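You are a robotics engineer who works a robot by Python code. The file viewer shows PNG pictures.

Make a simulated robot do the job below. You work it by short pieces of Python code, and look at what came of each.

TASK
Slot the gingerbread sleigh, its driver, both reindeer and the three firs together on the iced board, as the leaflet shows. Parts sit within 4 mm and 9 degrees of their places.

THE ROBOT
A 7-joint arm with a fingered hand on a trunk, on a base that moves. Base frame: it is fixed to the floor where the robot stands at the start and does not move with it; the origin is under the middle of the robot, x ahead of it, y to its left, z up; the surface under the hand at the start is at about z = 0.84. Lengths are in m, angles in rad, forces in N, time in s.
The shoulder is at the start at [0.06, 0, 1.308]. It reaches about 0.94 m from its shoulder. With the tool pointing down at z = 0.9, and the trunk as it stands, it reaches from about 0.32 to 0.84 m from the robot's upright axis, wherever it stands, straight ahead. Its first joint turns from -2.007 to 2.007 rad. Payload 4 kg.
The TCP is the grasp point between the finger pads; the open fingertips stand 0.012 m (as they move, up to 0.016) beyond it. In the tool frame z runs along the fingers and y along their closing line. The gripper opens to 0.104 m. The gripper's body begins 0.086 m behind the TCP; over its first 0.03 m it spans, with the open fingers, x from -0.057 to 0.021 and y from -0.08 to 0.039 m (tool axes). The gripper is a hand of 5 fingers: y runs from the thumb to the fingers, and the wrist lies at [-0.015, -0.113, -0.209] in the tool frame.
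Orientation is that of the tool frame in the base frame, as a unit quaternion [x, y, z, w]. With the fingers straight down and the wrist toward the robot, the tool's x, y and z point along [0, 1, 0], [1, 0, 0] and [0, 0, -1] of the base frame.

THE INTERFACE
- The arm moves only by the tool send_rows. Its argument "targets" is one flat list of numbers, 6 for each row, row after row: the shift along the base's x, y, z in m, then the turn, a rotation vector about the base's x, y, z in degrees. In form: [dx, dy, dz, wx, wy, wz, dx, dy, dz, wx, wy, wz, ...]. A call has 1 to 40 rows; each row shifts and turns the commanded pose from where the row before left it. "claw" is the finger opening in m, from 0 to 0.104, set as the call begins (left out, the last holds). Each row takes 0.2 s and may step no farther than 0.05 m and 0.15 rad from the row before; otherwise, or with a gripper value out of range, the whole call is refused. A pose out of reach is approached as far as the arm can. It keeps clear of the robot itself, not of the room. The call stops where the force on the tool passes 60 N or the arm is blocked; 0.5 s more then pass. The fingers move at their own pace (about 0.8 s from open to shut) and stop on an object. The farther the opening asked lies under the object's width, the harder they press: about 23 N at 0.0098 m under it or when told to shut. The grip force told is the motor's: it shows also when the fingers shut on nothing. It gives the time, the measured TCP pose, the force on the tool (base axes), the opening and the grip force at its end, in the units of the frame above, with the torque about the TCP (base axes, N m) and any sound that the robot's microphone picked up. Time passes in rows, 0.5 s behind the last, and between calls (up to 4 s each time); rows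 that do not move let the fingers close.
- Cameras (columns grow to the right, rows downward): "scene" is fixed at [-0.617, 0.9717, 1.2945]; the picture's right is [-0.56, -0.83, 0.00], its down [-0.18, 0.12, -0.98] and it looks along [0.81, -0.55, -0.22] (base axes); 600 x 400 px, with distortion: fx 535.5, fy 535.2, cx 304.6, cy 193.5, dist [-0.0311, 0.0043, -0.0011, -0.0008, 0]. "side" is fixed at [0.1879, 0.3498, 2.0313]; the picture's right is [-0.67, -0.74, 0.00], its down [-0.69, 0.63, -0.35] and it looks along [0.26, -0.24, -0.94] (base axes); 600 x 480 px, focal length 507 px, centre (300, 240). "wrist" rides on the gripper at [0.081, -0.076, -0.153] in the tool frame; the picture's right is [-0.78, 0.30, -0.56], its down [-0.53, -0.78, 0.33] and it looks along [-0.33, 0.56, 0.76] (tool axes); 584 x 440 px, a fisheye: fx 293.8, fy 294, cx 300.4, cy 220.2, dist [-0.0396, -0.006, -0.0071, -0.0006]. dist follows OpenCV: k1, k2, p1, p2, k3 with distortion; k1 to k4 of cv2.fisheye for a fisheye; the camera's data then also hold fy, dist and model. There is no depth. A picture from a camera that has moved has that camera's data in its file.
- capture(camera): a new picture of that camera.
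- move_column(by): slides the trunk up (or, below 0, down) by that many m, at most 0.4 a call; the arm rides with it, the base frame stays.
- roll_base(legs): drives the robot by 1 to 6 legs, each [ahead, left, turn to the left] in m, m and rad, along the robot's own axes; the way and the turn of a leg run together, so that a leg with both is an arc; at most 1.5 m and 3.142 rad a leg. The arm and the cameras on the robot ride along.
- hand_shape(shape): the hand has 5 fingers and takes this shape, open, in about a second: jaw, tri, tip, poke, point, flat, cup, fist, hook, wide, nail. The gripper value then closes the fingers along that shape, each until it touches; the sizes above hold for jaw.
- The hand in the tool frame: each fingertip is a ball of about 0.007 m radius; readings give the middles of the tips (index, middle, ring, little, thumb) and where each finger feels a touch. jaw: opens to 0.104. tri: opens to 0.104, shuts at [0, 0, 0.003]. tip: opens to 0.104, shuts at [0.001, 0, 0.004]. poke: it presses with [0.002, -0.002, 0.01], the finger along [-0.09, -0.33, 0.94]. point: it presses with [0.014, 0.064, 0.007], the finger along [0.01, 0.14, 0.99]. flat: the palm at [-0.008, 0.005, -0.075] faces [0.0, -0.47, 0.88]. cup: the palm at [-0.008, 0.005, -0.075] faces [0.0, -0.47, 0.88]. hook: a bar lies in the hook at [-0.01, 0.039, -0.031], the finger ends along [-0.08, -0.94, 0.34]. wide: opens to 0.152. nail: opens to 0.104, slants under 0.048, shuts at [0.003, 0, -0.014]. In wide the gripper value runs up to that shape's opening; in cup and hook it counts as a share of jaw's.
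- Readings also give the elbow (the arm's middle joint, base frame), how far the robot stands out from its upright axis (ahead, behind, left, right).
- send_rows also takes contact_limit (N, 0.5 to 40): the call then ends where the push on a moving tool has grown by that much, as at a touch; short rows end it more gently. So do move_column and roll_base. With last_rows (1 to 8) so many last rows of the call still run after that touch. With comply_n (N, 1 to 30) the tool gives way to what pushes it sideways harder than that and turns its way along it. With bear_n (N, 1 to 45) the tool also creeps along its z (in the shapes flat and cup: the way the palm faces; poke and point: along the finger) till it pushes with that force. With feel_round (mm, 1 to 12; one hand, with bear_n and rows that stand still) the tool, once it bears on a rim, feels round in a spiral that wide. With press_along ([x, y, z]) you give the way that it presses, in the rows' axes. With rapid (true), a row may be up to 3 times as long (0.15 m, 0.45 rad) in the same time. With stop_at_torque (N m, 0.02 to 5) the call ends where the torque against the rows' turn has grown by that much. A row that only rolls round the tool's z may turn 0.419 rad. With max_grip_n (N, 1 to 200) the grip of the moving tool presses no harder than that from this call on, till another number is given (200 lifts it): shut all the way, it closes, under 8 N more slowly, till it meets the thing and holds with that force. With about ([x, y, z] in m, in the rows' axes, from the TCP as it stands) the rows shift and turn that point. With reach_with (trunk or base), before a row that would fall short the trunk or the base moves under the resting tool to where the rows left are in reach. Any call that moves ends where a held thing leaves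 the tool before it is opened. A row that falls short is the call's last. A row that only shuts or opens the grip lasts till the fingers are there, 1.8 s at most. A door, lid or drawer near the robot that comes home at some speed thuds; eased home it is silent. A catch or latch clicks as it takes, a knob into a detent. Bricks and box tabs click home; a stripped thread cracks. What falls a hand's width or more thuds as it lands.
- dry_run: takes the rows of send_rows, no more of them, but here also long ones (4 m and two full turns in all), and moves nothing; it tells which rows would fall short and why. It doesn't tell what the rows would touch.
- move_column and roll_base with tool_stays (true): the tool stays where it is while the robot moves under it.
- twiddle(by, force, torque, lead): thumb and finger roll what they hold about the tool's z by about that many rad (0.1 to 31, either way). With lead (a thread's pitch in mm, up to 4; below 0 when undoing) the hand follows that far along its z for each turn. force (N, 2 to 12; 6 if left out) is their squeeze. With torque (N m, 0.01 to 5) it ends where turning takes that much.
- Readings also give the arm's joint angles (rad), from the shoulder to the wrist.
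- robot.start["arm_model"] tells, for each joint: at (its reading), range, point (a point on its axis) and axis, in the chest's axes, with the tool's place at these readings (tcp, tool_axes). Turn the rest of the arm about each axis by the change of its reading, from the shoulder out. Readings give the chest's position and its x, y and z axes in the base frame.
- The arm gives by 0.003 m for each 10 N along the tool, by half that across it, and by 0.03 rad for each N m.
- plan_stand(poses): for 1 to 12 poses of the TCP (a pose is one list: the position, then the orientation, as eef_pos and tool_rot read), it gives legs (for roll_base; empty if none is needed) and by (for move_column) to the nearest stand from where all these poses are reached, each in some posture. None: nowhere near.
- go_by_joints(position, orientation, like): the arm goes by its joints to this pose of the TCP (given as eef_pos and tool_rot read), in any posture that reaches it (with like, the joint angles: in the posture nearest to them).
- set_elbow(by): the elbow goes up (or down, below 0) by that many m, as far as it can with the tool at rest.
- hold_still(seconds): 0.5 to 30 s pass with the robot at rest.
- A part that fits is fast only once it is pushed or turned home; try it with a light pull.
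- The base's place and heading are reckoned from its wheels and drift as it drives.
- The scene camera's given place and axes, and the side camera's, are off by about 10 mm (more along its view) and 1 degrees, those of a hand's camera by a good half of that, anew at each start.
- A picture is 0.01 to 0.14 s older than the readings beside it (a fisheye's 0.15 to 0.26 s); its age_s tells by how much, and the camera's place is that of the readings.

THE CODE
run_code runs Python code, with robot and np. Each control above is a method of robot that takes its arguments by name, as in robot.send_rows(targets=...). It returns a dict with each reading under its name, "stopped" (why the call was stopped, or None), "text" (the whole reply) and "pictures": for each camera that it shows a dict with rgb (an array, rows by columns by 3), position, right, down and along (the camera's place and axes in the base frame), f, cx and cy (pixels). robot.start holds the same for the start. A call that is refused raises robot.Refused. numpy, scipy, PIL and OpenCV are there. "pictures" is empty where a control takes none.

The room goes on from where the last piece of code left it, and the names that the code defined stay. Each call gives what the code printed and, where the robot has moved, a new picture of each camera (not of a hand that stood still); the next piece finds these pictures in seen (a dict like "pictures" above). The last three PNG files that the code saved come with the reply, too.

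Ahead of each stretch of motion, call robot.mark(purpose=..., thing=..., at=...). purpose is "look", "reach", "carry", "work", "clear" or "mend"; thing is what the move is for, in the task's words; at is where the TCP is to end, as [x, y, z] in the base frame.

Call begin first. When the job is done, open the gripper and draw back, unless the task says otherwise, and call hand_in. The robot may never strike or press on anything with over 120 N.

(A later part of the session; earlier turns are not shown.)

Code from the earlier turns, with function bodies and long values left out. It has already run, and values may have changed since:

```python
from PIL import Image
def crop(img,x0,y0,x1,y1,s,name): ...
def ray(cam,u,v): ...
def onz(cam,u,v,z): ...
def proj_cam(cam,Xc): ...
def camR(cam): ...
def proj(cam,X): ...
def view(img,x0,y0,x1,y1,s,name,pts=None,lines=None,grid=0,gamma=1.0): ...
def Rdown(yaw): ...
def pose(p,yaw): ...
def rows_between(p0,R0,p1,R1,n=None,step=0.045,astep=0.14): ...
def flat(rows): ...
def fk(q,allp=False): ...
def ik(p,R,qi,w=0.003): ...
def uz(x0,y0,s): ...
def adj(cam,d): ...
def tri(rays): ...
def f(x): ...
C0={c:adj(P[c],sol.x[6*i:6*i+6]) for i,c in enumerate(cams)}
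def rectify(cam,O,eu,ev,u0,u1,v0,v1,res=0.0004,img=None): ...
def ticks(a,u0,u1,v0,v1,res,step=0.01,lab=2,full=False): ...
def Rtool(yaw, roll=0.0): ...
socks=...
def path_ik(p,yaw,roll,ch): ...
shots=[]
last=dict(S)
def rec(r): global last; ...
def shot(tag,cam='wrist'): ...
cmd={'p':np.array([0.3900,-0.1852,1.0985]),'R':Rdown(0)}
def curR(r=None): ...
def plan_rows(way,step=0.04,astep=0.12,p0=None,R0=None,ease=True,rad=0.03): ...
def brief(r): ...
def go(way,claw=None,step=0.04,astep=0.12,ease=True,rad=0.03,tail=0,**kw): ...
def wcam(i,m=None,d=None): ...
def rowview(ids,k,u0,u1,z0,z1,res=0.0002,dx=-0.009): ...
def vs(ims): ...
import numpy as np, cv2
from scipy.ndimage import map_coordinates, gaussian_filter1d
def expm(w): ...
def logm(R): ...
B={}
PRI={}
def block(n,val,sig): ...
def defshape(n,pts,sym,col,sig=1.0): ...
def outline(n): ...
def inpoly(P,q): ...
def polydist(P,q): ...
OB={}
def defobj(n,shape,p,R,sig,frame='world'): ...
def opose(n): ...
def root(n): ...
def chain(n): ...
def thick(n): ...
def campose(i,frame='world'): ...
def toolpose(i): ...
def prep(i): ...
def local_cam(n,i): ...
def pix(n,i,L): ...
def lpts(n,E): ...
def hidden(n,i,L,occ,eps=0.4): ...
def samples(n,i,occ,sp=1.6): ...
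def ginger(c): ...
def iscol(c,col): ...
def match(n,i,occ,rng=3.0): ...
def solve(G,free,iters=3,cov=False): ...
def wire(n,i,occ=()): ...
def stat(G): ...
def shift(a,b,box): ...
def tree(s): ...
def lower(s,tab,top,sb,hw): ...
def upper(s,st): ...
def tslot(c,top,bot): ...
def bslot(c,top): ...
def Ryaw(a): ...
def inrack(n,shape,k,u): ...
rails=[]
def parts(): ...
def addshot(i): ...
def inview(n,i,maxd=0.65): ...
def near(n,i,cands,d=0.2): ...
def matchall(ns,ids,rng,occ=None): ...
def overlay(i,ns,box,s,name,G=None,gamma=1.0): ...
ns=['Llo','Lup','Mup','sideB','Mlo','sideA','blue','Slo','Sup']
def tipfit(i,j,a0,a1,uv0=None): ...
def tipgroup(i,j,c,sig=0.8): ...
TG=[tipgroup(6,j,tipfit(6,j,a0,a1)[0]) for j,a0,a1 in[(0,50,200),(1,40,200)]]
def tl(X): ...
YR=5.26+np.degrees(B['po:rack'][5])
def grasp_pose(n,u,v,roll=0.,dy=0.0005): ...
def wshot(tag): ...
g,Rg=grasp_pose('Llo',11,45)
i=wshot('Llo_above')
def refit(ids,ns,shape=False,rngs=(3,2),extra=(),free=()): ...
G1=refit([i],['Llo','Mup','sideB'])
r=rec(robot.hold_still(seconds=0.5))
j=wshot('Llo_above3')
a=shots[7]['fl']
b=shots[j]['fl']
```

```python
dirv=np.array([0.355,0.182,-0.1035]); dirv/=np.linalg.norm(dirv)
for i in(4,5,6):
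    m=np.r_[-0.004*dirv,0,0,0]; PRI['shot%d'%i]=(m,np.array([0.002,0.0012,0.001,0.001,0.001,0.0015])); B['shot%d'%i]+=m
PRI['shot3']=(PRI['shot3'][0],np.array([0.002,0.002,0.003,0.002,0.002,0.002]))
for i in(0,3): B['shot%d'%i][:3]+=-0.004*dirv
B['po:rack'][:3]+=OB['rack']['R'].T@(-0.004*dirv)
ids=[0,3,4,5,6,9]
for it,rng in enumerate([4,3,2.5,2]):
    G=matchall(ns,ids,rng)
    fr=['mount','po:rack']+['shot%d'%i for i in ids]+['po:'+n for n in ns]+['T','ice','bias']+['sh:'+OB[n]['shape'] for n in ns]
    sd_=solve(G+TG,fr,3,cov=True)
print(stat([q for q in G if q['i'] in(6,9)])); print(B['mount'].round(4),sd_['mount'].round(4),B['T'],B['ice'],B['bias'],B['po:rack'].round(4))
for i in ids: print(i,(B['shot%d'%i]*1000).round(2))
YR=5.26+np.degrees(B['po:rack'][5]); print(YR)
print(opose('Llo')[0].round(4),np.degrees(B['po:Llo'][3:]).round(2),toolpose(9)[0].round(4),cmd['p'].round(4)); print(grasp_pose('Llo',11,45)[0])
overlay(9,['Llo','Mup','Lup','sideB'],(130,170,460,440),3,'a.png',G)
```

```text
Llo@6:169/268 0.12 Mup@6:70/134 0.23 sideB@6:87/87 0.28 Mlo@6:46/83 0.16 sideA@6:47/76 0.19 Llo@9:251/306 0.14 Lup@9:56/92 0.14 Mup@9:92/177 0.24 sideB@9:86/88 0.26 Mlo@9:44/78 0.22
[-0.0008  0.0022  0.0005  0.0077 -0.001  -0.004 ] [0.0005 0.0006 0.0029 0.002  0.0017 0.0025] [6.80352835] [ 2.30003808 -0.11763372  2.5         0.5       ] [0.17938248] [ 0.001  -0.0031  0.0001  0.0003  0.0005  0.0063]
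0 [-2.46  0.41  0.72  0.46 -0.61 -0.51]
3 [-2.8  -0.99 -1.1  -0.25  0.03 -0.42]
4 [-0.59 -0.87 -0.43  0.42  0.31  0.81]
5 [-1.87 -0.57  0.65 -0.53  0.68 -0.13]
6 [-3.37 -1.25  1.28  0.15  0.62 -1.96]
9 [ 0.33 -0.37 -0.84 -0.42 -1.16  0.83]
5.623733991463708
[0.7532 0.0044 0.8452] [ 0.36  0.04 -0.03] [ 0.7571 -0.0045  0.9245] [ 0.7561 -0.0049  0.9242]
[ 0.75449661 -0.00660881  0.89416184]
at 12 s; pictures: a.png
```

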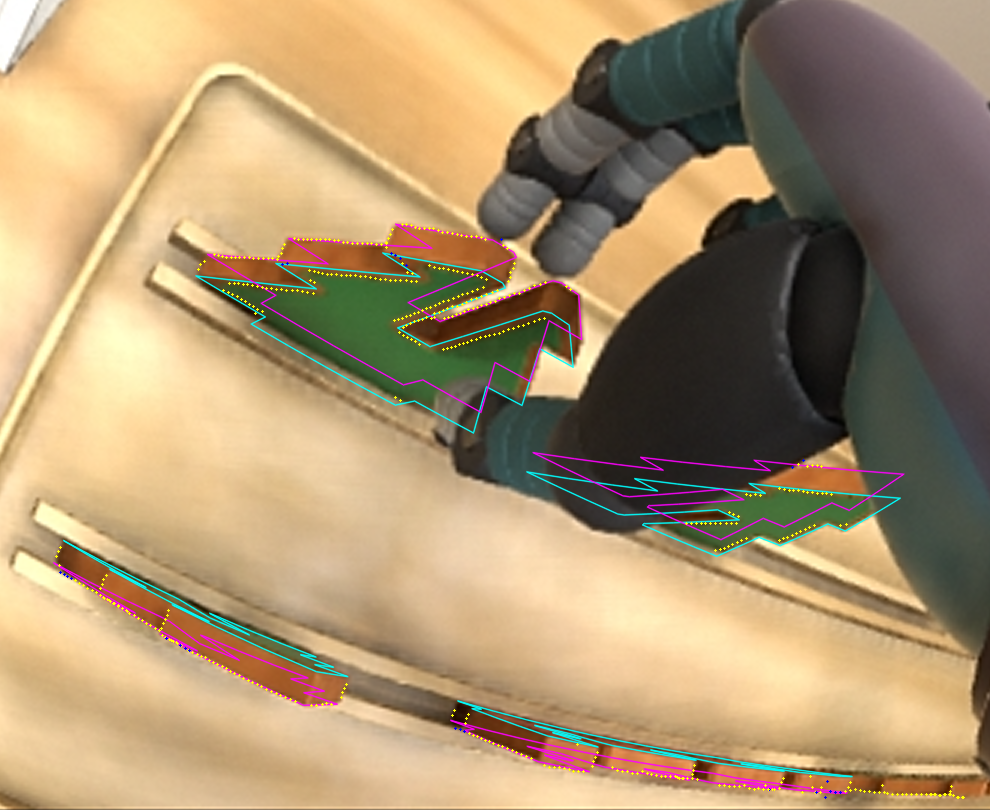

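```python
def look(tag,t=0.5):
    rec(robot.hold_still(seconds=t)); return wshot(tag)
def resync(i):
    cmd['p']=toolpose(i)[0].copy()
resync(9)
g,Rg=grasp_pose('Llo',11,45)
r=go([(g+[0,0,0.015],Rg),(g,Rg)],step=0.008,contact_limit=4)
if not r['stopped']:
    r=rec(robot.send_rows(targets=[0]*6,claw=0.0,max_grip_n=14)); brief(r); print(r['fingertips'])
    i=look('Llo_grip'); brief(last); print(last['fingertips'])
    overlay(i,['Llo'],(170,170,400,380),5,'a.png')
```

```text
t 13.6 pos [0.7548, -0.0077, 0.8955] err [ 0.3 -1.1  1.3] rot err [ 0.    0.   -0.03] F [0.1, -0.5, 0.4] T [-0.02, 0.04, 0.01] gap 0.031 grip 0.0 | stopped: None
     ["joints allow a turn about the tool's z of: [0.524, -1.047]"]
t 15.2 pos [0.7544, -0.0075, 0.8952] err [-0.1 -0.9  1. ] rot err [ 0.    0.   -0.03] F [0.0, 0.1, 0.1] T [0.02, -0.01, 0.0] gap 0.0019 grip 14.1 | stopped: None
     ['mean force: [0.12, 0.13, 0.08]', 'touch: [[0.0091, 0.0033, 0.0045], [-0.0084, 0.0029, 0.0041], -, -, [0.0001, -0.0043, 0.0032]]', "joints allow a turn about the tool's z of: [0.524, -1.047]"]
[[0.0078, 0.0075, 0.0038], [-0.009, 0.0077, 0.0036], [-0.0247, -0.0067, -0.0548], [-0.0363, -0.0077, -0.063], [0.0005, -0.0091, 0.0035]]
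t 15.7 pos [0.7543, -0.0074, 0.8953] err [-0.2 -0.8  1.1] rot err [-0.08  0.08 -0.03] F [0.8, -0.1, 1.3] T [0.02, 0.01, 0.02] gap 0.0012 grip 14.2 | stopped: None
     ['mean force: [-0.05, 0.18, 0.74]', 'touch: [[0.008, 0.0048, 0.0039], [-0.0094, 0.0029, 0.0035], -, -, [0.0006, -0.0036, 0.0032]]']
[[0.0078, 0.0075, 0.0038], [-0.009, 0.0077, 0.0036], [-0.024, -0.0067, -0.061], [-0.0366, -0.0081, -0.0672], [0.0005, -0.0091, 0.0035]]
at 16 s; pictures: scene, wrist, side, a.png
```

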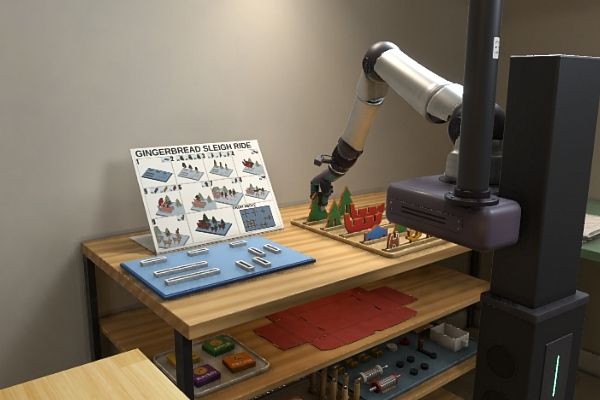

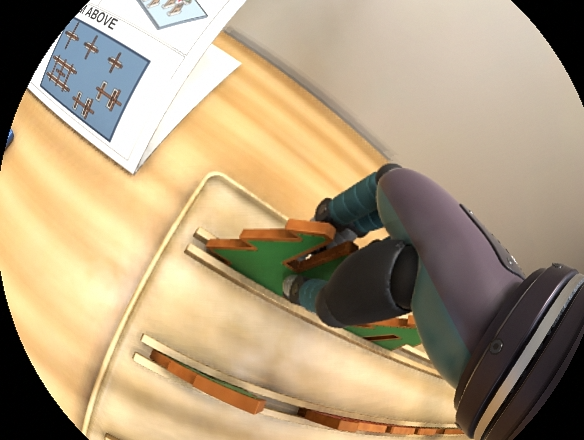

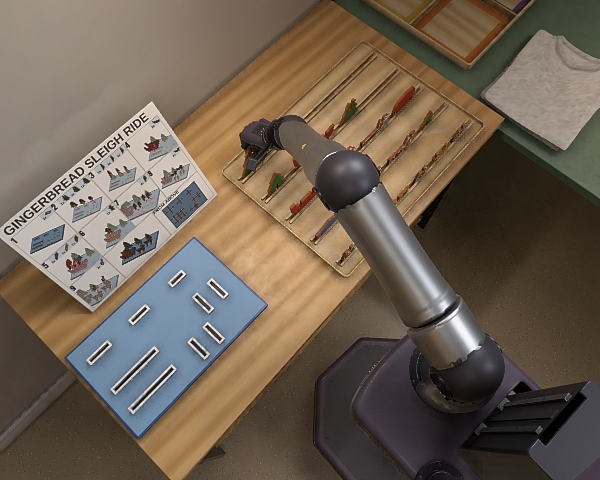

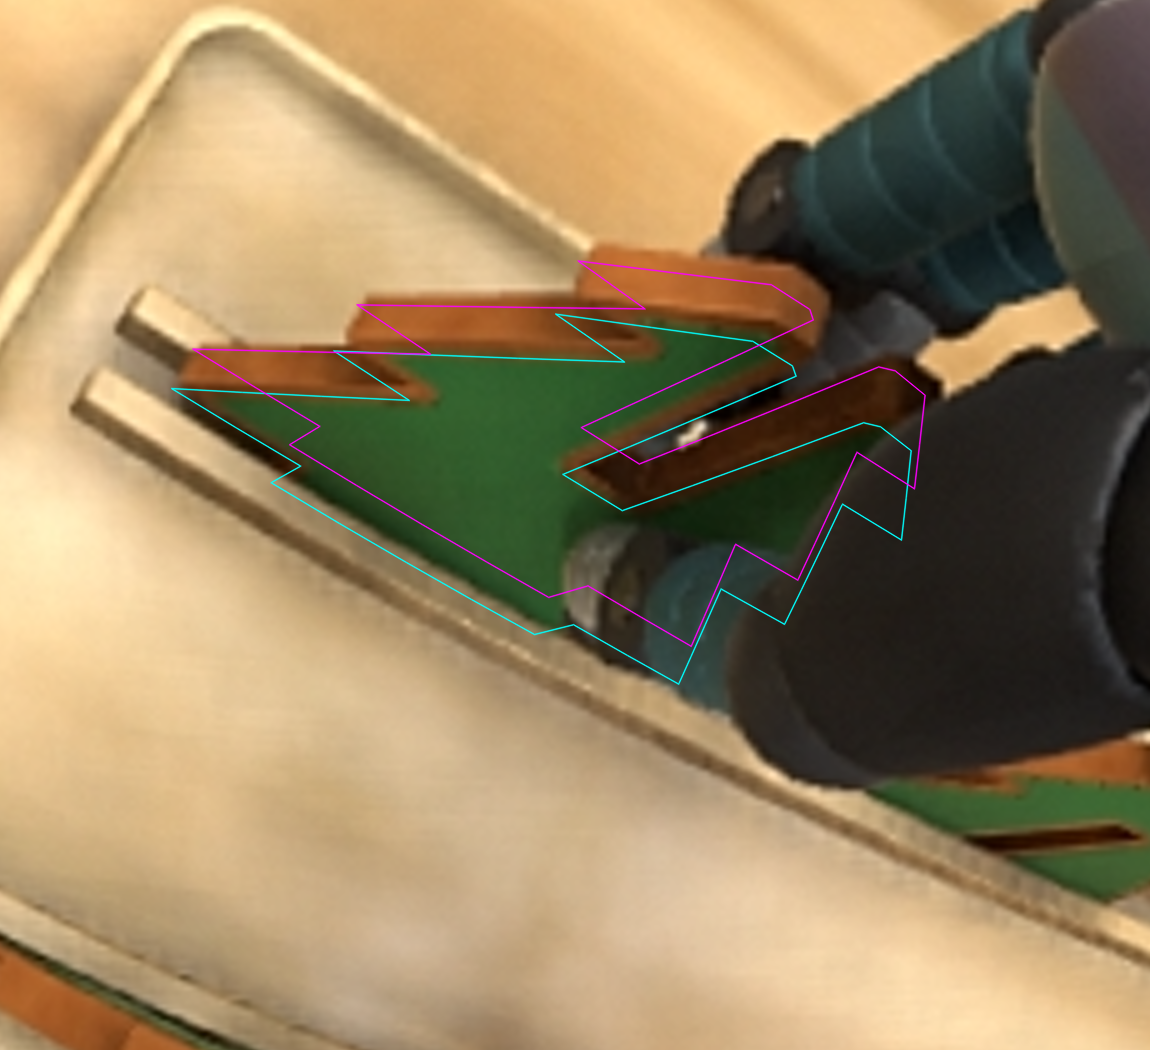

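```python
YB=4.6
robot.mark(purpose='carry',thing='big fir, lower half',at=[0.628,0.572,0.90])
p0=cmd['p'].copy()
rows,_,_=plan_rows([(p0+[0,0,0.05],None),([0.70,0.14,0.985],Rtool(YB)),([0.66,0.28,0.985],None),([0.628,0.572,0.95],None)]); print(robot.dry_run(targets=flat(rows))['text'])
go([(p0+[0,0,0.018],None)],step=0.01)
go([(p0+[0,0,0.05],None),([0.70,0.14,0.985],Rtool(YB)),([0.66,0.28,0.985],None)])
i1=look('carry1'); print(last['joint angles'],last['fingertips'],last['text'].split('touch')[-1][:120])
go([([0.64,0.45,0.97],None)])
i2=look('carry2'); print(last['joint angles'])
Image.fromarray(cv2.resize(shots[i1]['rgb'],None,fx=2,fy=2,interpolation=cv2.INTER_CUBIC)).save('a.png')
Image.fromarray(cv2.resize(shots[i2]['rgb'],None,fx=2,fy=2,interpolation=cv2.INTER_CUBIC)).save('b.png')
```

```text
would fall short: row 15, 16, 17, 18 (row 15: joint 7 at its end (1 is at the shoulder); short by 0.03 m and 0.0 rad; another posture of the arm reaches the last pose; with reach_with the robot looks for a place from which the rows are in reach)
fingertips at the last pose, as now bent (base frame): [[0.636, 0.579, 0.947], [0.637, 0.562, 0.947], [0.623, 0.545, 1.012], [0.623, 0.533, 1.018], [0.619, 0.569, 0.948]]
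t 16.8 pos [0.7559, -0.0081, 0.9114] err [ 1.4 -1.5 -0.8] rot err [-0.08  0.08 -0.03] F [0.1, 0.2, -0.9] T [0.01, 0.03, 0.02] gap 0.0011 grip 13.8 | stopped: None
     ['touch: [[0.0076, 0.0038, 0.0039], [-0.0088, 0.0033, 0.0042], -, -, [-0.0007, -0.0034, 0.0027]]', "joints allow a turn about the tool's z of: [0.524, -1.047]"]
t 20.1 pos [0.6613, 0.2797, 0.9878] err [ 1.3 -0.3  2.8] rot err [ 0.23  0.25 -0.14] F [0.8, -0.5, -0.4] T [0.0, 0.03, -0.06] gap 0.0011 grip 13.9 | stopped: None
     ['touch: [[0.0099, 0.0041, 0.0036], [-0.0083, 0.0023, 0.0037], -, -, [0.0005, -0.0041, 0.0026]]', "joints allow a turn about the tool's z of: [0.175, -2.443]"]
[-0.745, 0.908, -0.606, 1.569, -2.07, -0.255, 2.573] [[0.0095, 0.0088, 0.0044], [-0.0099, 0.0062, 0.0022], [-0.0253, -0.0042, -0.0652], [-0.0381, -0.0059, -0.0714], [0.0024, -0.0093, 0.0039]] : [[0.0099, 0.0039, 0.0043], [-0.0088, 0.0011, 0.0032], -, -, [0.0001, -0.0041, 0.0035]]
joint angles: [-0.745, 0.908, -
t 22.5 pos [0.6419, 0.4469, 0.9713] err [ 1.9 -3.1  1.3] rot err [ 0.    0.   -0.06] F [-0.2, 0.2, -0.3] T [-0.02, 0.03, 0.0] gap 0.0011 grip 14.2 | stopped: None
     ['touch: [[0.0109, 0.0038, 0.0034], [-0.0067, 0.0005, 0.0024], -, -, [0.001, -0.004, 0.0032]]', "joints allow a turn about the tool's z of: [0.0, -2.094]"]
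[-1.278, 1.539, -1.445, 1.302, -1.55, -0.813, 3.005]
at 23 s; pictures: scene, wrist, side, a.png, b.png
```

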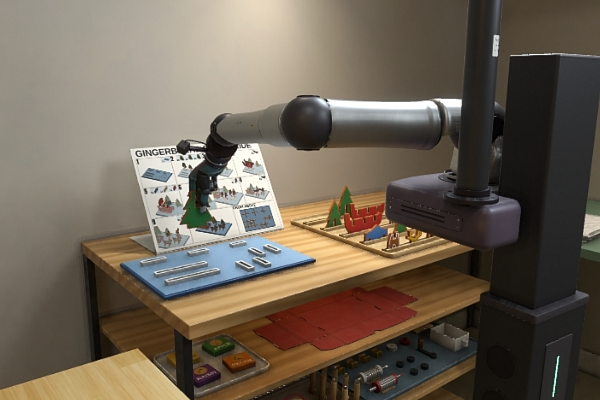

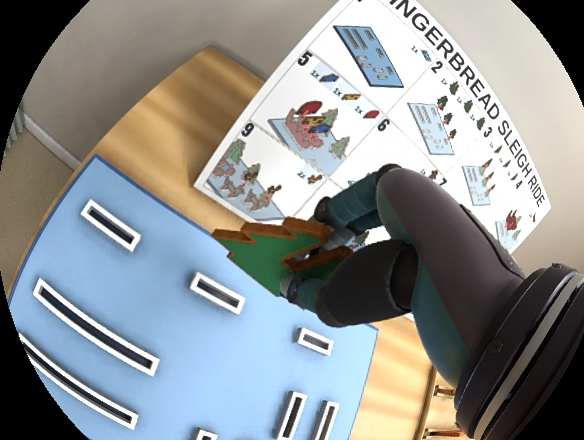

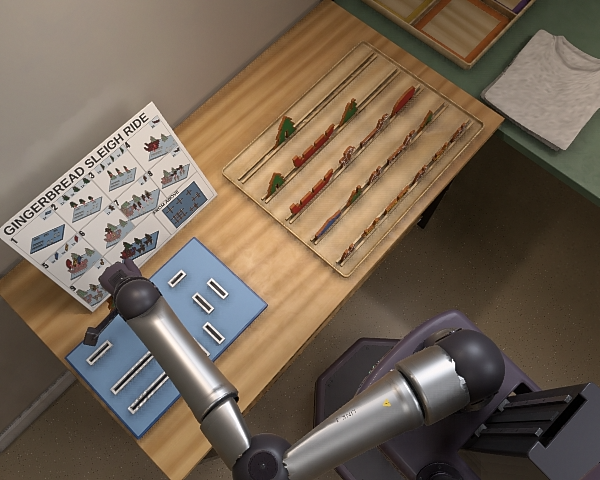

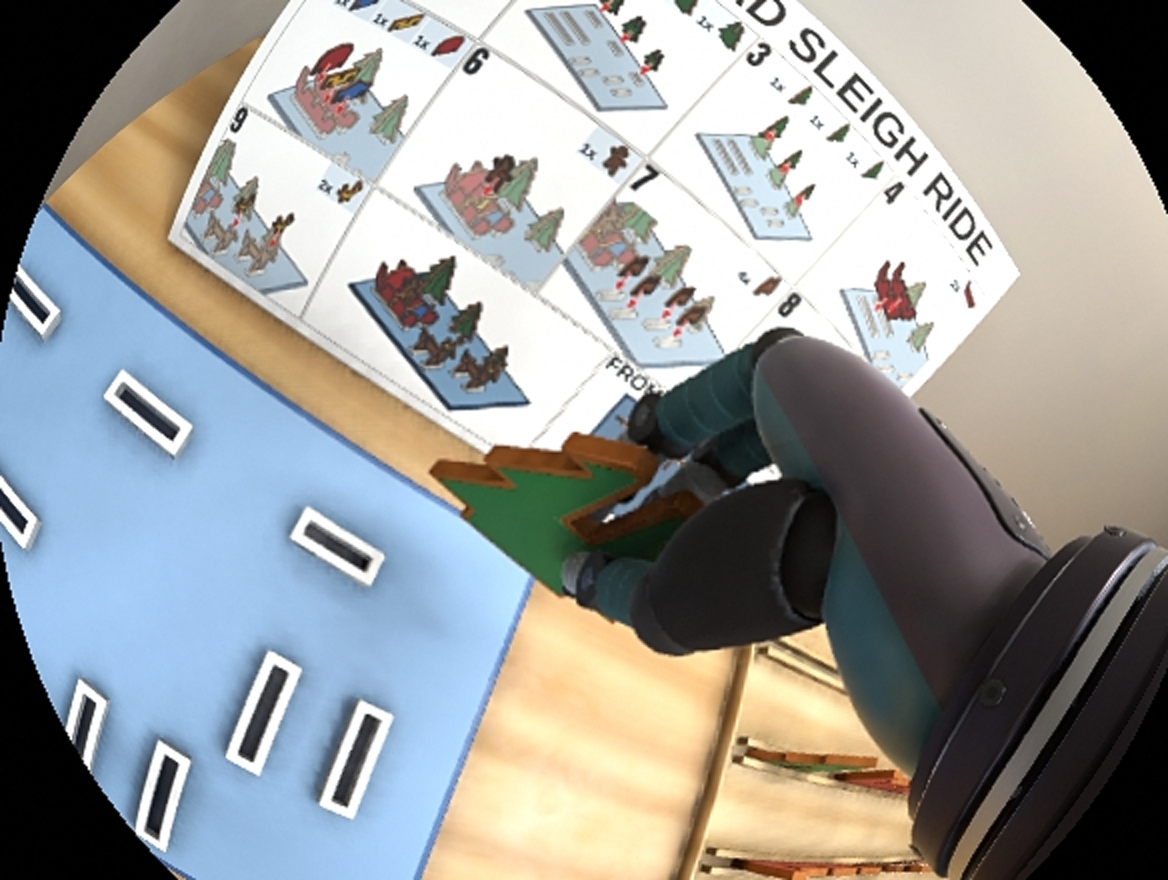

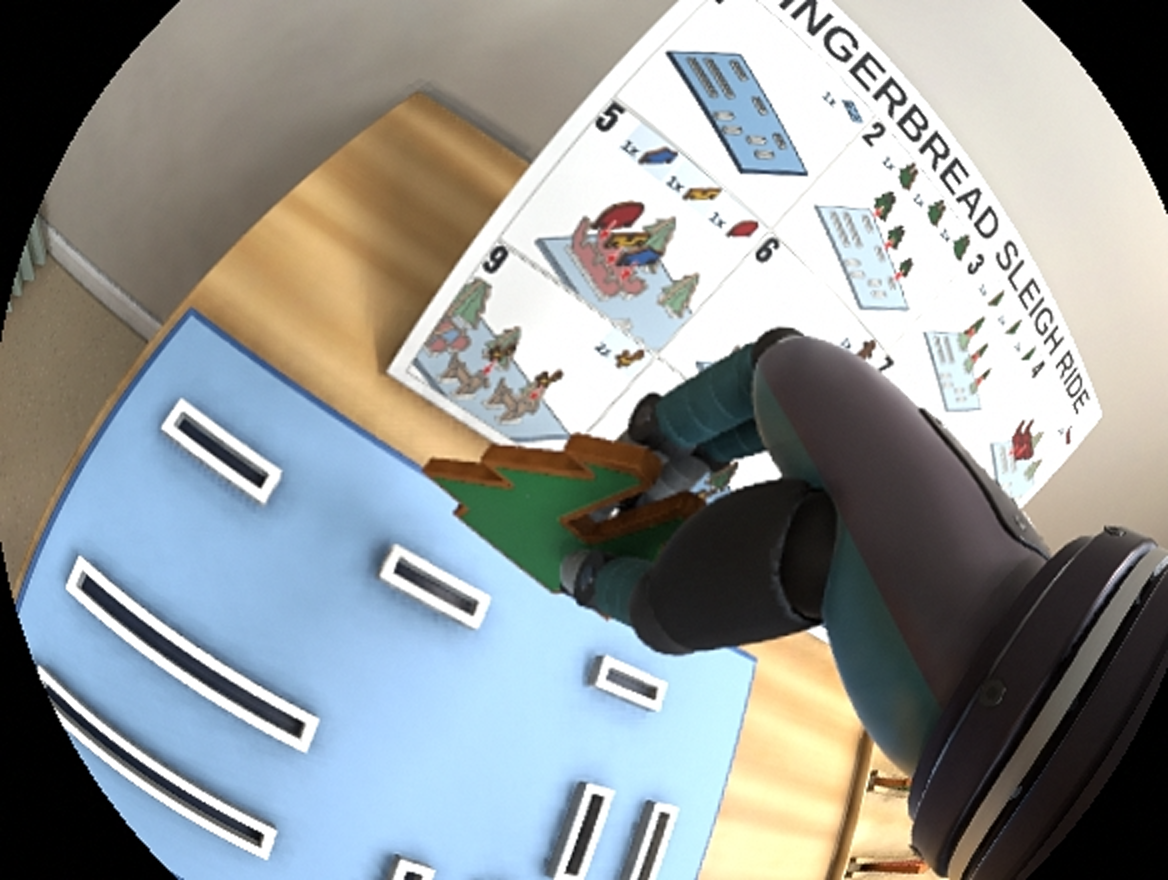

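```python
print(i1,i2)
# leaflet plane
lBL=np.array([0.7266,0.543,0.84])-[0.002,0.001,0]; lBR=np.array([0.7641,0.125,0.8415])-[0.002,0.001,0]; lTR=np.array([0.9093,0.1385,1.1043])-[0.002,0.001,0]
eu=(lBR-lBL)/np.linalg.norm(lBR-lBL); ev=lTR-lBR; ev-=eu*(ev@eu); ev/=np.linalg.norm(ev)
def ccam(i):
    c=dict(shots[i]); p,R=campose(i); c['position']=p; c['right'],c['down'],c['along']=R.T; return c
Image.fromarray(rectify(ccam(i1),lBL,eu,ev,0,0.425,0,0.30,0.00028)).save('a.png')
Image.fromarray(np.hstack([rectify(ccam(i2),lBL,eu,ev,0,0.12,0,0.19,0.00017),rectify(ccam(i1),lBL,eu,ev,0.11,0.26,0,0.19,0.00017)])).save('b.png')
Image.fromarray(np.hstack([view(shots[i2]['rgb'],70,190,150,260,9,None),view(shots[i2]['rgb'],180,260,260,330,9,None)])).save('c.png')
```

```text
11 12
at 23 s; pictures: a.png, b.png, c.png
```

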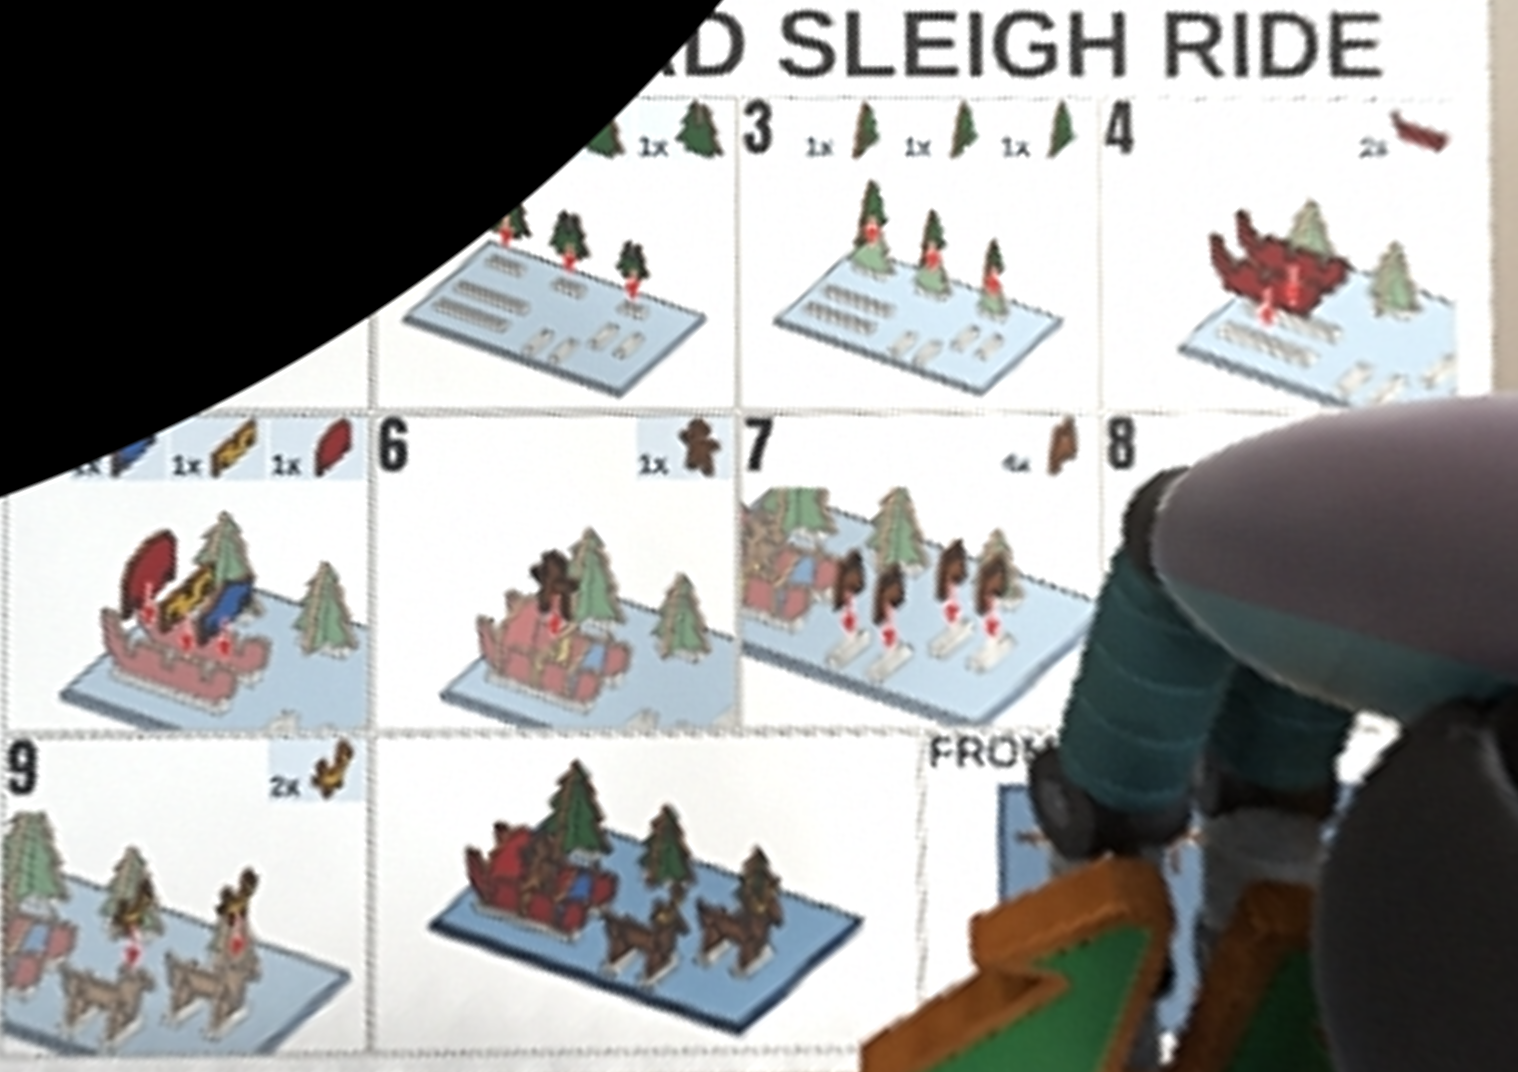

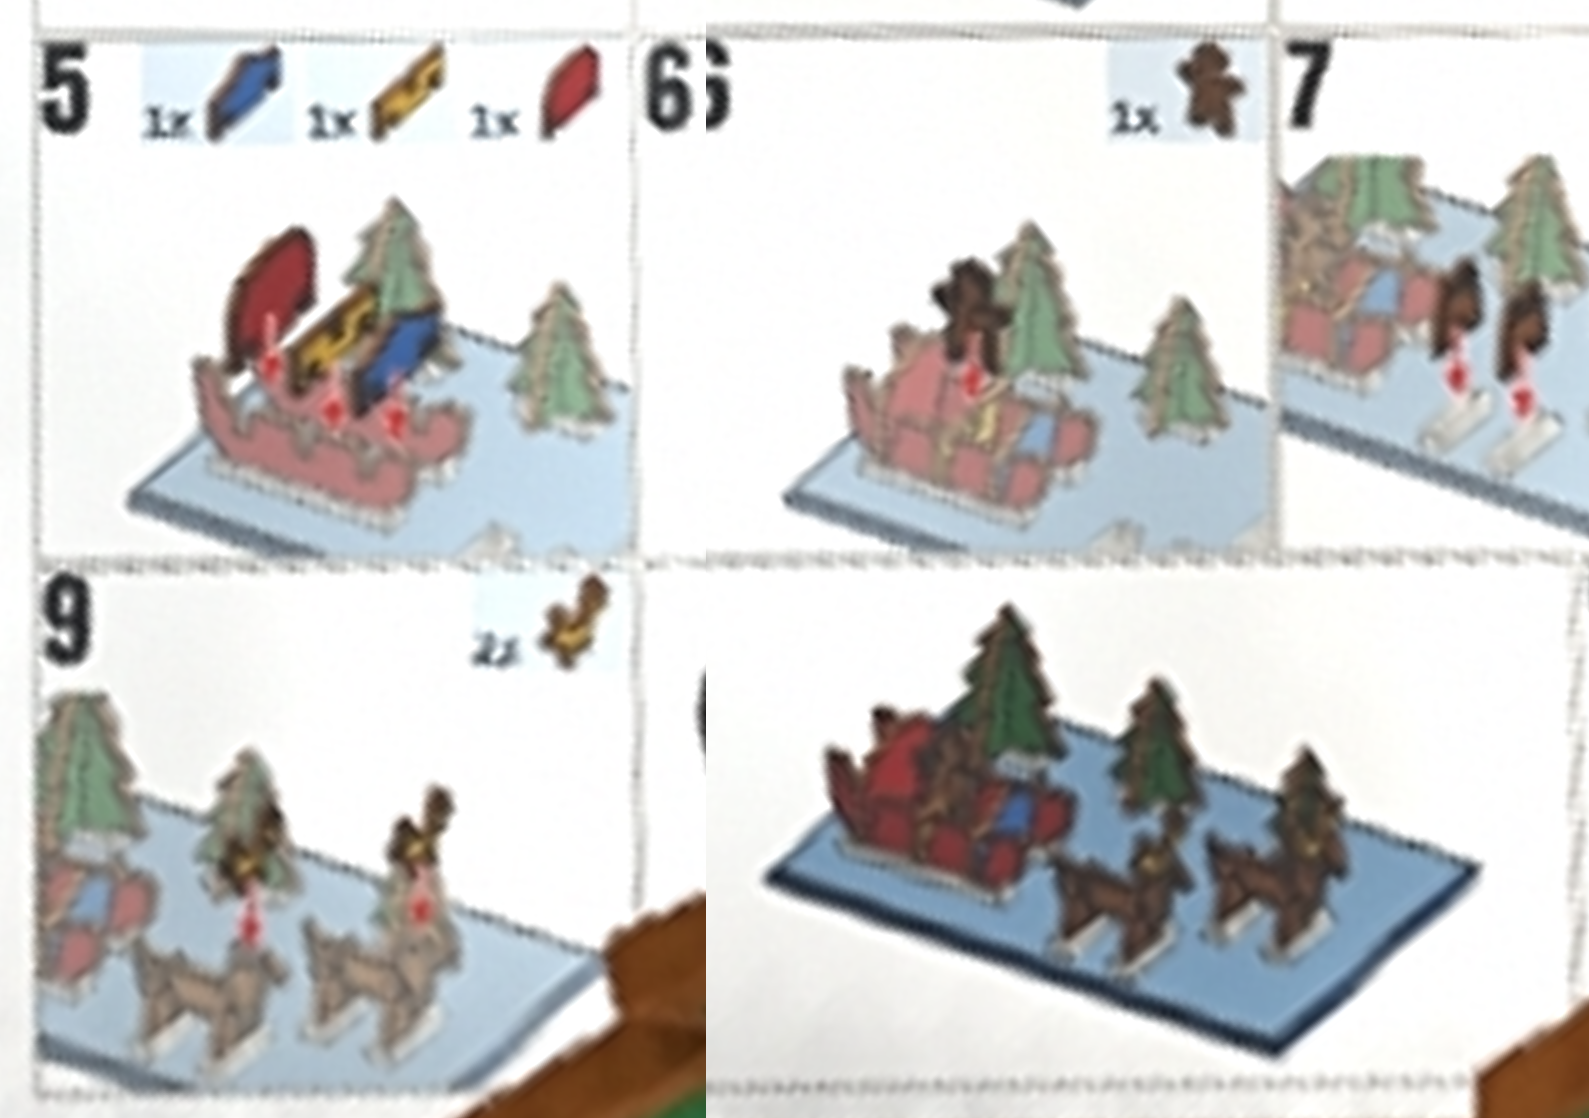

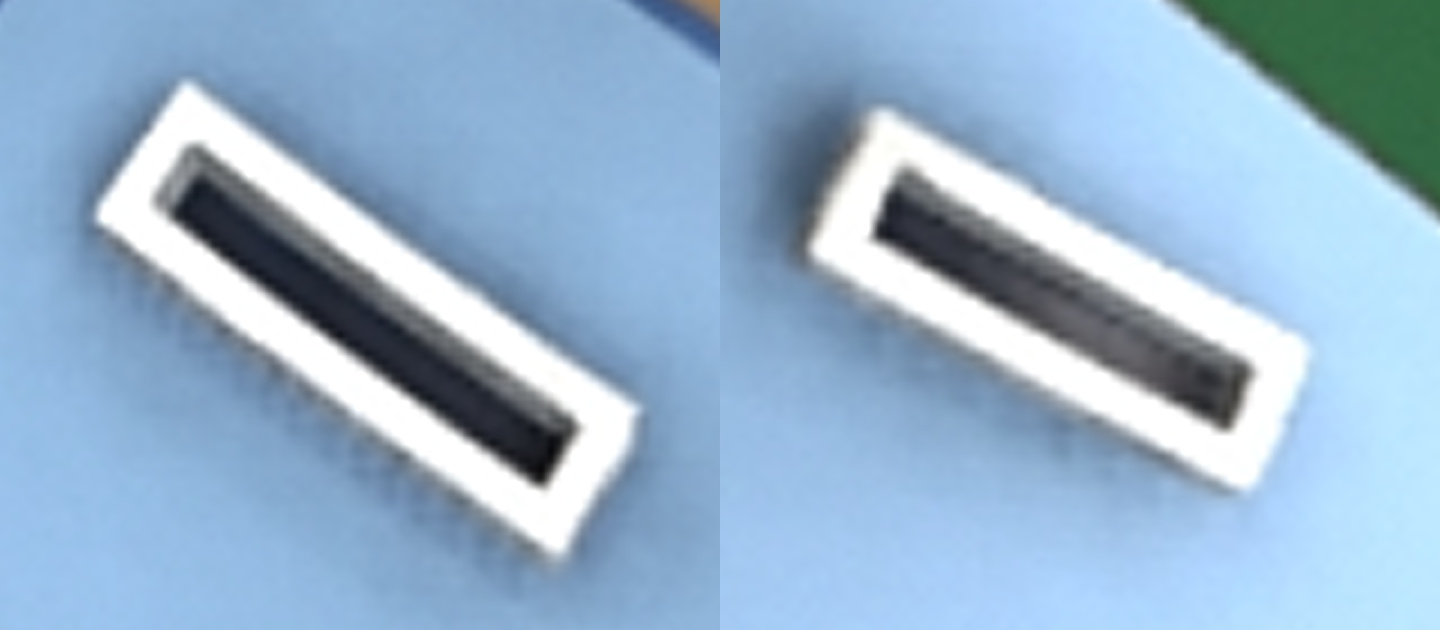

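```python
src2=r'''
def sockpts(n,E):
    """E rows: side 0..3, t -1..1, outer flag"""
    hl=B['len:'+OB[n]['shape']][0]; hw,rim,_=B['sock']; hl=hl+rim*E[:,2]; hw=hw+rim*E[:,2]; k=E[:,0].astype(int); t=E[:,1]
    u=np.choose(k,[t*hl,hl,t*hl,-hl]); w=np.choose(k,[-hw,t*hw,hw,t*hw]); return np.c_[u,w,0*u]
def match_sock(n,i,occ,rng=3.0):
    prep(i); E=[]
    for k in range(4):
        for o in(0,1):
            ab=pix(n,i,sockpts(n,np.array([[k,-1,o],[k,1,o]],float))); l=np.linalg.norm(ab[1]-ab[0]); m=int((l-2.5)/1.6)
            if l>400: return None
            for t in (np.arange(m)-(m-1)/2)*1.6/l*2: E.append([k,t,o])
    if not E: return None
    E=np.array(E,float); L=sockpts(n,E); uv=pix(n,i,L); tg=pix(n,i,sockpts(n,E+[0,0.01,0]))-uv; tg/=np.linalg.norm(tg,axis=1)[:,None]; nr=np.c_[-tg[:,1],tg[:,0]]
    Em=E.copy(); Em[:,2]=0.5; nr*=np.sign(((uv-pix(n,i,sockpts(n,Em)))*nr).sum(1))[:,None]
    M=shots[i]['mask']; u=np.clip(np.round(uv).astype(int),0,[M.shape[1]-1,M.shape[0]-1]); ok=M[u[:,1],u[:,0]]==0
    ok&=~hidden(n,i,L+[0,0,0.5],[m for m in occ if m!=n])
    E,uv,tg,nr=E[ok],uv[ok],tg[ok],nr[ok]
    if len(E)<4: return None
    st=0.25; ts=np.arange(-rng-2.5,rng+2.51,st); img=shots[i]['fl']; pr=0
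    for off in(-0.6,0,0.6):
        q=uv[:,None]+ts[None,:,None]*nr[:,None]+off*tg[:,None]
        pr=pr+cv2.remap(img,q[...,0].astype(np.float32),q[...,1].astype(np.float32),cv2.INTER_CUBIC)/3
    y=pr[...,0]*0.7+pr[...,1]*0.3; sc=-gaussian_filter1d(y,1.6,axis=1,order=1)/st; cin=np.roll(pr,5,1)
    white=(cin.min(2)>0.82*cin.max(2))&(cin.min(2)>0.8*np.percentile(pr.min(2).max(1),75))
    pk=(sc>np.roll(sc,1,1))&(sc>=np.roll(sc,-1,1))&white&(np.abs(ts)<=rng)&(sc>12)
    w=np.sqrt(np.abs(sc))*np.exp(-0.5*(ts/(0.7*rng))**2)*pk; j=w.argmax(1); r=np.arange(len(j)); ok=w[r,j]>0; j=np.clip(j,1,len(ts)-2)
    a,b,c=sc[r,j-1],sc[r,j],sc[r,j+1]; t=ts[j]+st*np.clip(0.5*(a-c)/(a-2*b+c-1e-9),-1,1)
    if ok.sum()<4: return None
    tgt=(uv+t[:,None]*nr)[ok]; E=E[ok]; nr=nr[ok]; sig=np.full(len(E),0.7)
    def res(): return (((pix(n,i,sockpts(n,E))-tgt)*nr).sum(1)+B['sock'][2])/sig
    s=shots[i]; cd=['mount','shot%d'%i] if s['cam']=='wrist' else ['cam:'+s['cam']]
    return dict(res=res,deps=chain(n)+['sock','len:'+OB[n]['shape']]+cd,n=n,i=i,tgt=tgt,sig=sig,tot=len(ok))
def sockwire(n,i):
    out=[]
    for o in(0,1):
        for k in range(4): out.append((pix(n,i,sockpts(n,np.array([[k,t,o] for t in np.linspace(-1,1,7)],float))),(255,0,0)))
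    return out
'''
open('vis2.py','w').write(src2); exec(src2)
defobj('board','none',[0.6346,0.4612,0.859],Ryaw(YB),[0.005,0.005,0.005,0.001,0.001,0.01])
block('sock',[4.4,4.5,0.3],[0.5,0.5,0.3])
SK=[]
b0=np.array([0.6362,0.4628,0.86])
for k,hl,turn in[('L',25.5,0),('M',21.5,0),('S',17.5,0),('far',61.5,0),('near',61.5,0),('d1a',23.5,1),('d1b',23.5,1),('d2a',23.5,1),('d2b',23.5,1)]:
    shp='sk'+({'far':'side','near':'side'}.get(k,'leg' if turn else k))
    defshape(shp,[(hl+4.5,-11),(hl+4.5,-0.5)],1,'white'); block('th:'+shp,[17.5],[1.]); block('len:'+shp,[hl],[1.5])
    X=(onz(C0['side'],*socks[k],0.86)-b0)@Ryaw(YB); X[2]=0
    defobj('s_'+k,shp,X,expm([0,0,np.pi/2*turn]),[0.002,0.002,1e-5,1e-5,1e-5,1e-5] if k!='M' else [1e-5]*6,'board'); SK.append('s_'+k)
def matchall(ns,ids,rng,occ=None):
    occ=parts()+rails+SK if occ is None else occ; G=[]
    for i in ids:
        for n in ns:
            if inview(n,i):
                q=(match_sock if n in SK else match)(n,i,near(n,i,occ),rng)
                if q: G.append(q)
    return G
_wire=wire
def wire(n,i): return sockwire(n,i) if n in SK else _wire(n,i)
def setpose(n,p,R,sig,frame): defobj(n,OB[n]['shape'],p,R,sig,frame)
def to_hand(n,i,sig=(0.0015,0.0015,0.001,0.08,0.03,0.08)):
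    p,R=opose(n); a,A=toolpose(i); setpose(n,(p-a)@A,A.T@R,sig,'tool')
def hand_report(n):
    p,R=opose(n); R0=np.array([[-1,0,0],[0,1,0],[0,0,-1.]])
    print(n,'in tool p',(p*1000).round(2),'rot about u,w,v (deg)',np.degrees(logm(R0.T@R)).round(2))
# pose of the fir when pinched, still in the rack
keepL=(dict(OB['Llo']),B['po:Llo'].copy(),PRI['po:Llo'])
G=refit([10],['Mup','sideB','Lup']); to_hand('Llo',10); hand_report('Llo')
def fithand(n,ids,rngs=(6,4,3,2),shape=False,rebase=True):
    if rebase:
        p,R=opose(n); setpose(n,p,R,PRI['po:'+n][1],'tool')
    for rng in rngs:
        G=matchall([n],ids,rng,occ=[n]); s=solve(G,['po:'+n]+(['sh:'+OB[n]['shape']] if shape else []),4,cov=True)
    hand_report(n); print('   ',stat(G),'sd',(s['po:'+n][:3]*1000).round(2),np.degrees(s['po:'+n][3:]).round(2)); return G
ims=[]
for i in(10,11,12):
    G=fithand('Llo',[i]); ims.append(overlay(i,['Llo'],(195,205,365,320),5,None,G,gamma=0.7))
Image.fromarray(np.vstack(ims)).save('a.png')
for rng in(8,5,3,2):
    GB=matchall(SK,[11,12],rng)
    solve(GB,['po:board','shot11','shot12']+([] if rng>5 else ['po:'+n for n in SK])+([] if rng>3 else ['sock']+[k for k in B if k.startswith('len:')]),3)
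print(stat(GB)); print(opose('board')[0],np.degrees(B['po:board'][3:]),B['sock'],{k:B[k].round(2) for k in B if k.startswith('len:')},B['shot11'],B['shot12'])
for n in SK: print(n,((opose(n)[0]-opose('board')[0])@opose('board')[1]*1000).round(2),opose(n)[0].round(4))
overlay(12,SK,(0,180,360,440),4,'b.png',GB)
```

```text
Llo in tool p [11.55 -1.1  49.64] rot about u,w,v (deg) [0.26 0.02 0.03]
Llo in tool p [11.46  0.34 48.89] rot about u,w,v (deg) [-0.66  0.06  0.62]
    Llo@10:180/248 0.19 sd [0.2  0.28 0.76] [0.17 0.22 0.24]
Llo in tool p [ 9.07  3.65 49.16] rot about u,w,v (deg) [  3.76  -2.77 -10.41]
    Llo@11:175/245 0.18 sd [0.18 0.27 0.6 ] [0.14 0.17 0.23]
Llo in tool p [11.65  3.31 48.86] rot about u,w,v (deg) [ 3.44 -0.96 -9.01]
    Llo@12:177/245 0.14 sd [0.16 0.25 0.68] [0.15 0.16 0.21]
s_L@11:42/42 0.11 s_M@11:120/120 0.05 s_S@11:120/120 0.07 s_far@11:27/27 0.07 s_d1a@11:45/45 0.07 s_d1b@11:102/102 0.08 s_d2a@11:154/154 0.07 s_d2b@11:148/148 0.06 s_L@12:164/164 0.07 s_M@12:144/144 0.08 s_S@12:88/88 0.16 s_far@12:369/369 0.05 s_near@12:277/277 0.08 s_d1a@12:15/15 0.05 s_d2a@12:112/112 0.09 s_d2b@12:87/87 0.11
[0.63195816 0.46363525 0.86337564] [ 0.02601764 -0.01589512  0.59348364] [4.31228695 4.33191778 0.27235491] {'len:skL': array([26.79]), 'len:skM': array([22.14]), 'len:skS': array([18.01]), 'len:skside': array([60.73]), 'len:skleg': array([24.79])} [ 0.00050491  0.00014815  0.00019087 -0.00063344  0.00018233 -0.00025654] [ 5.51513594e-04  6.38337368e-04 -7.05543858e-05  6.07177207e-04
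  2.55147355e-04  2.07144137e-04]
s_L [-1.1994e+02  7.0000e-02  0.0000e+00] [0.6212 0.5831 0.8633]
s_M [-0.02 -0.04  0.  ] [0.6319 0.4637 0.8634]
s_S [119.79  -0.16   0.  ] [0.6426 0.3443 0.8634]
s_far [-89.95 -90.02  -0.  ] [0.5342 0.5451 0.8633]
s_near [ -90.03 -149.98   -0.  ] [0.4744 0.5397 0.8633]
s_d1a [  40.88 -160.05   -0.  ] [0.4763 0.4084 0.8633]
s_d1b [  88.99 -160.16   -0.  ] [0.4805 0.3605 0.8633]
s_d2a [120.79 -90.22  -0.  ] [0.553  0.3352 0.8634]
s_d2b [168.74 -90.27   0.  ] [0.5573 0.2874 0.8634]
at 23 s; pictures: a.png, b.png
```

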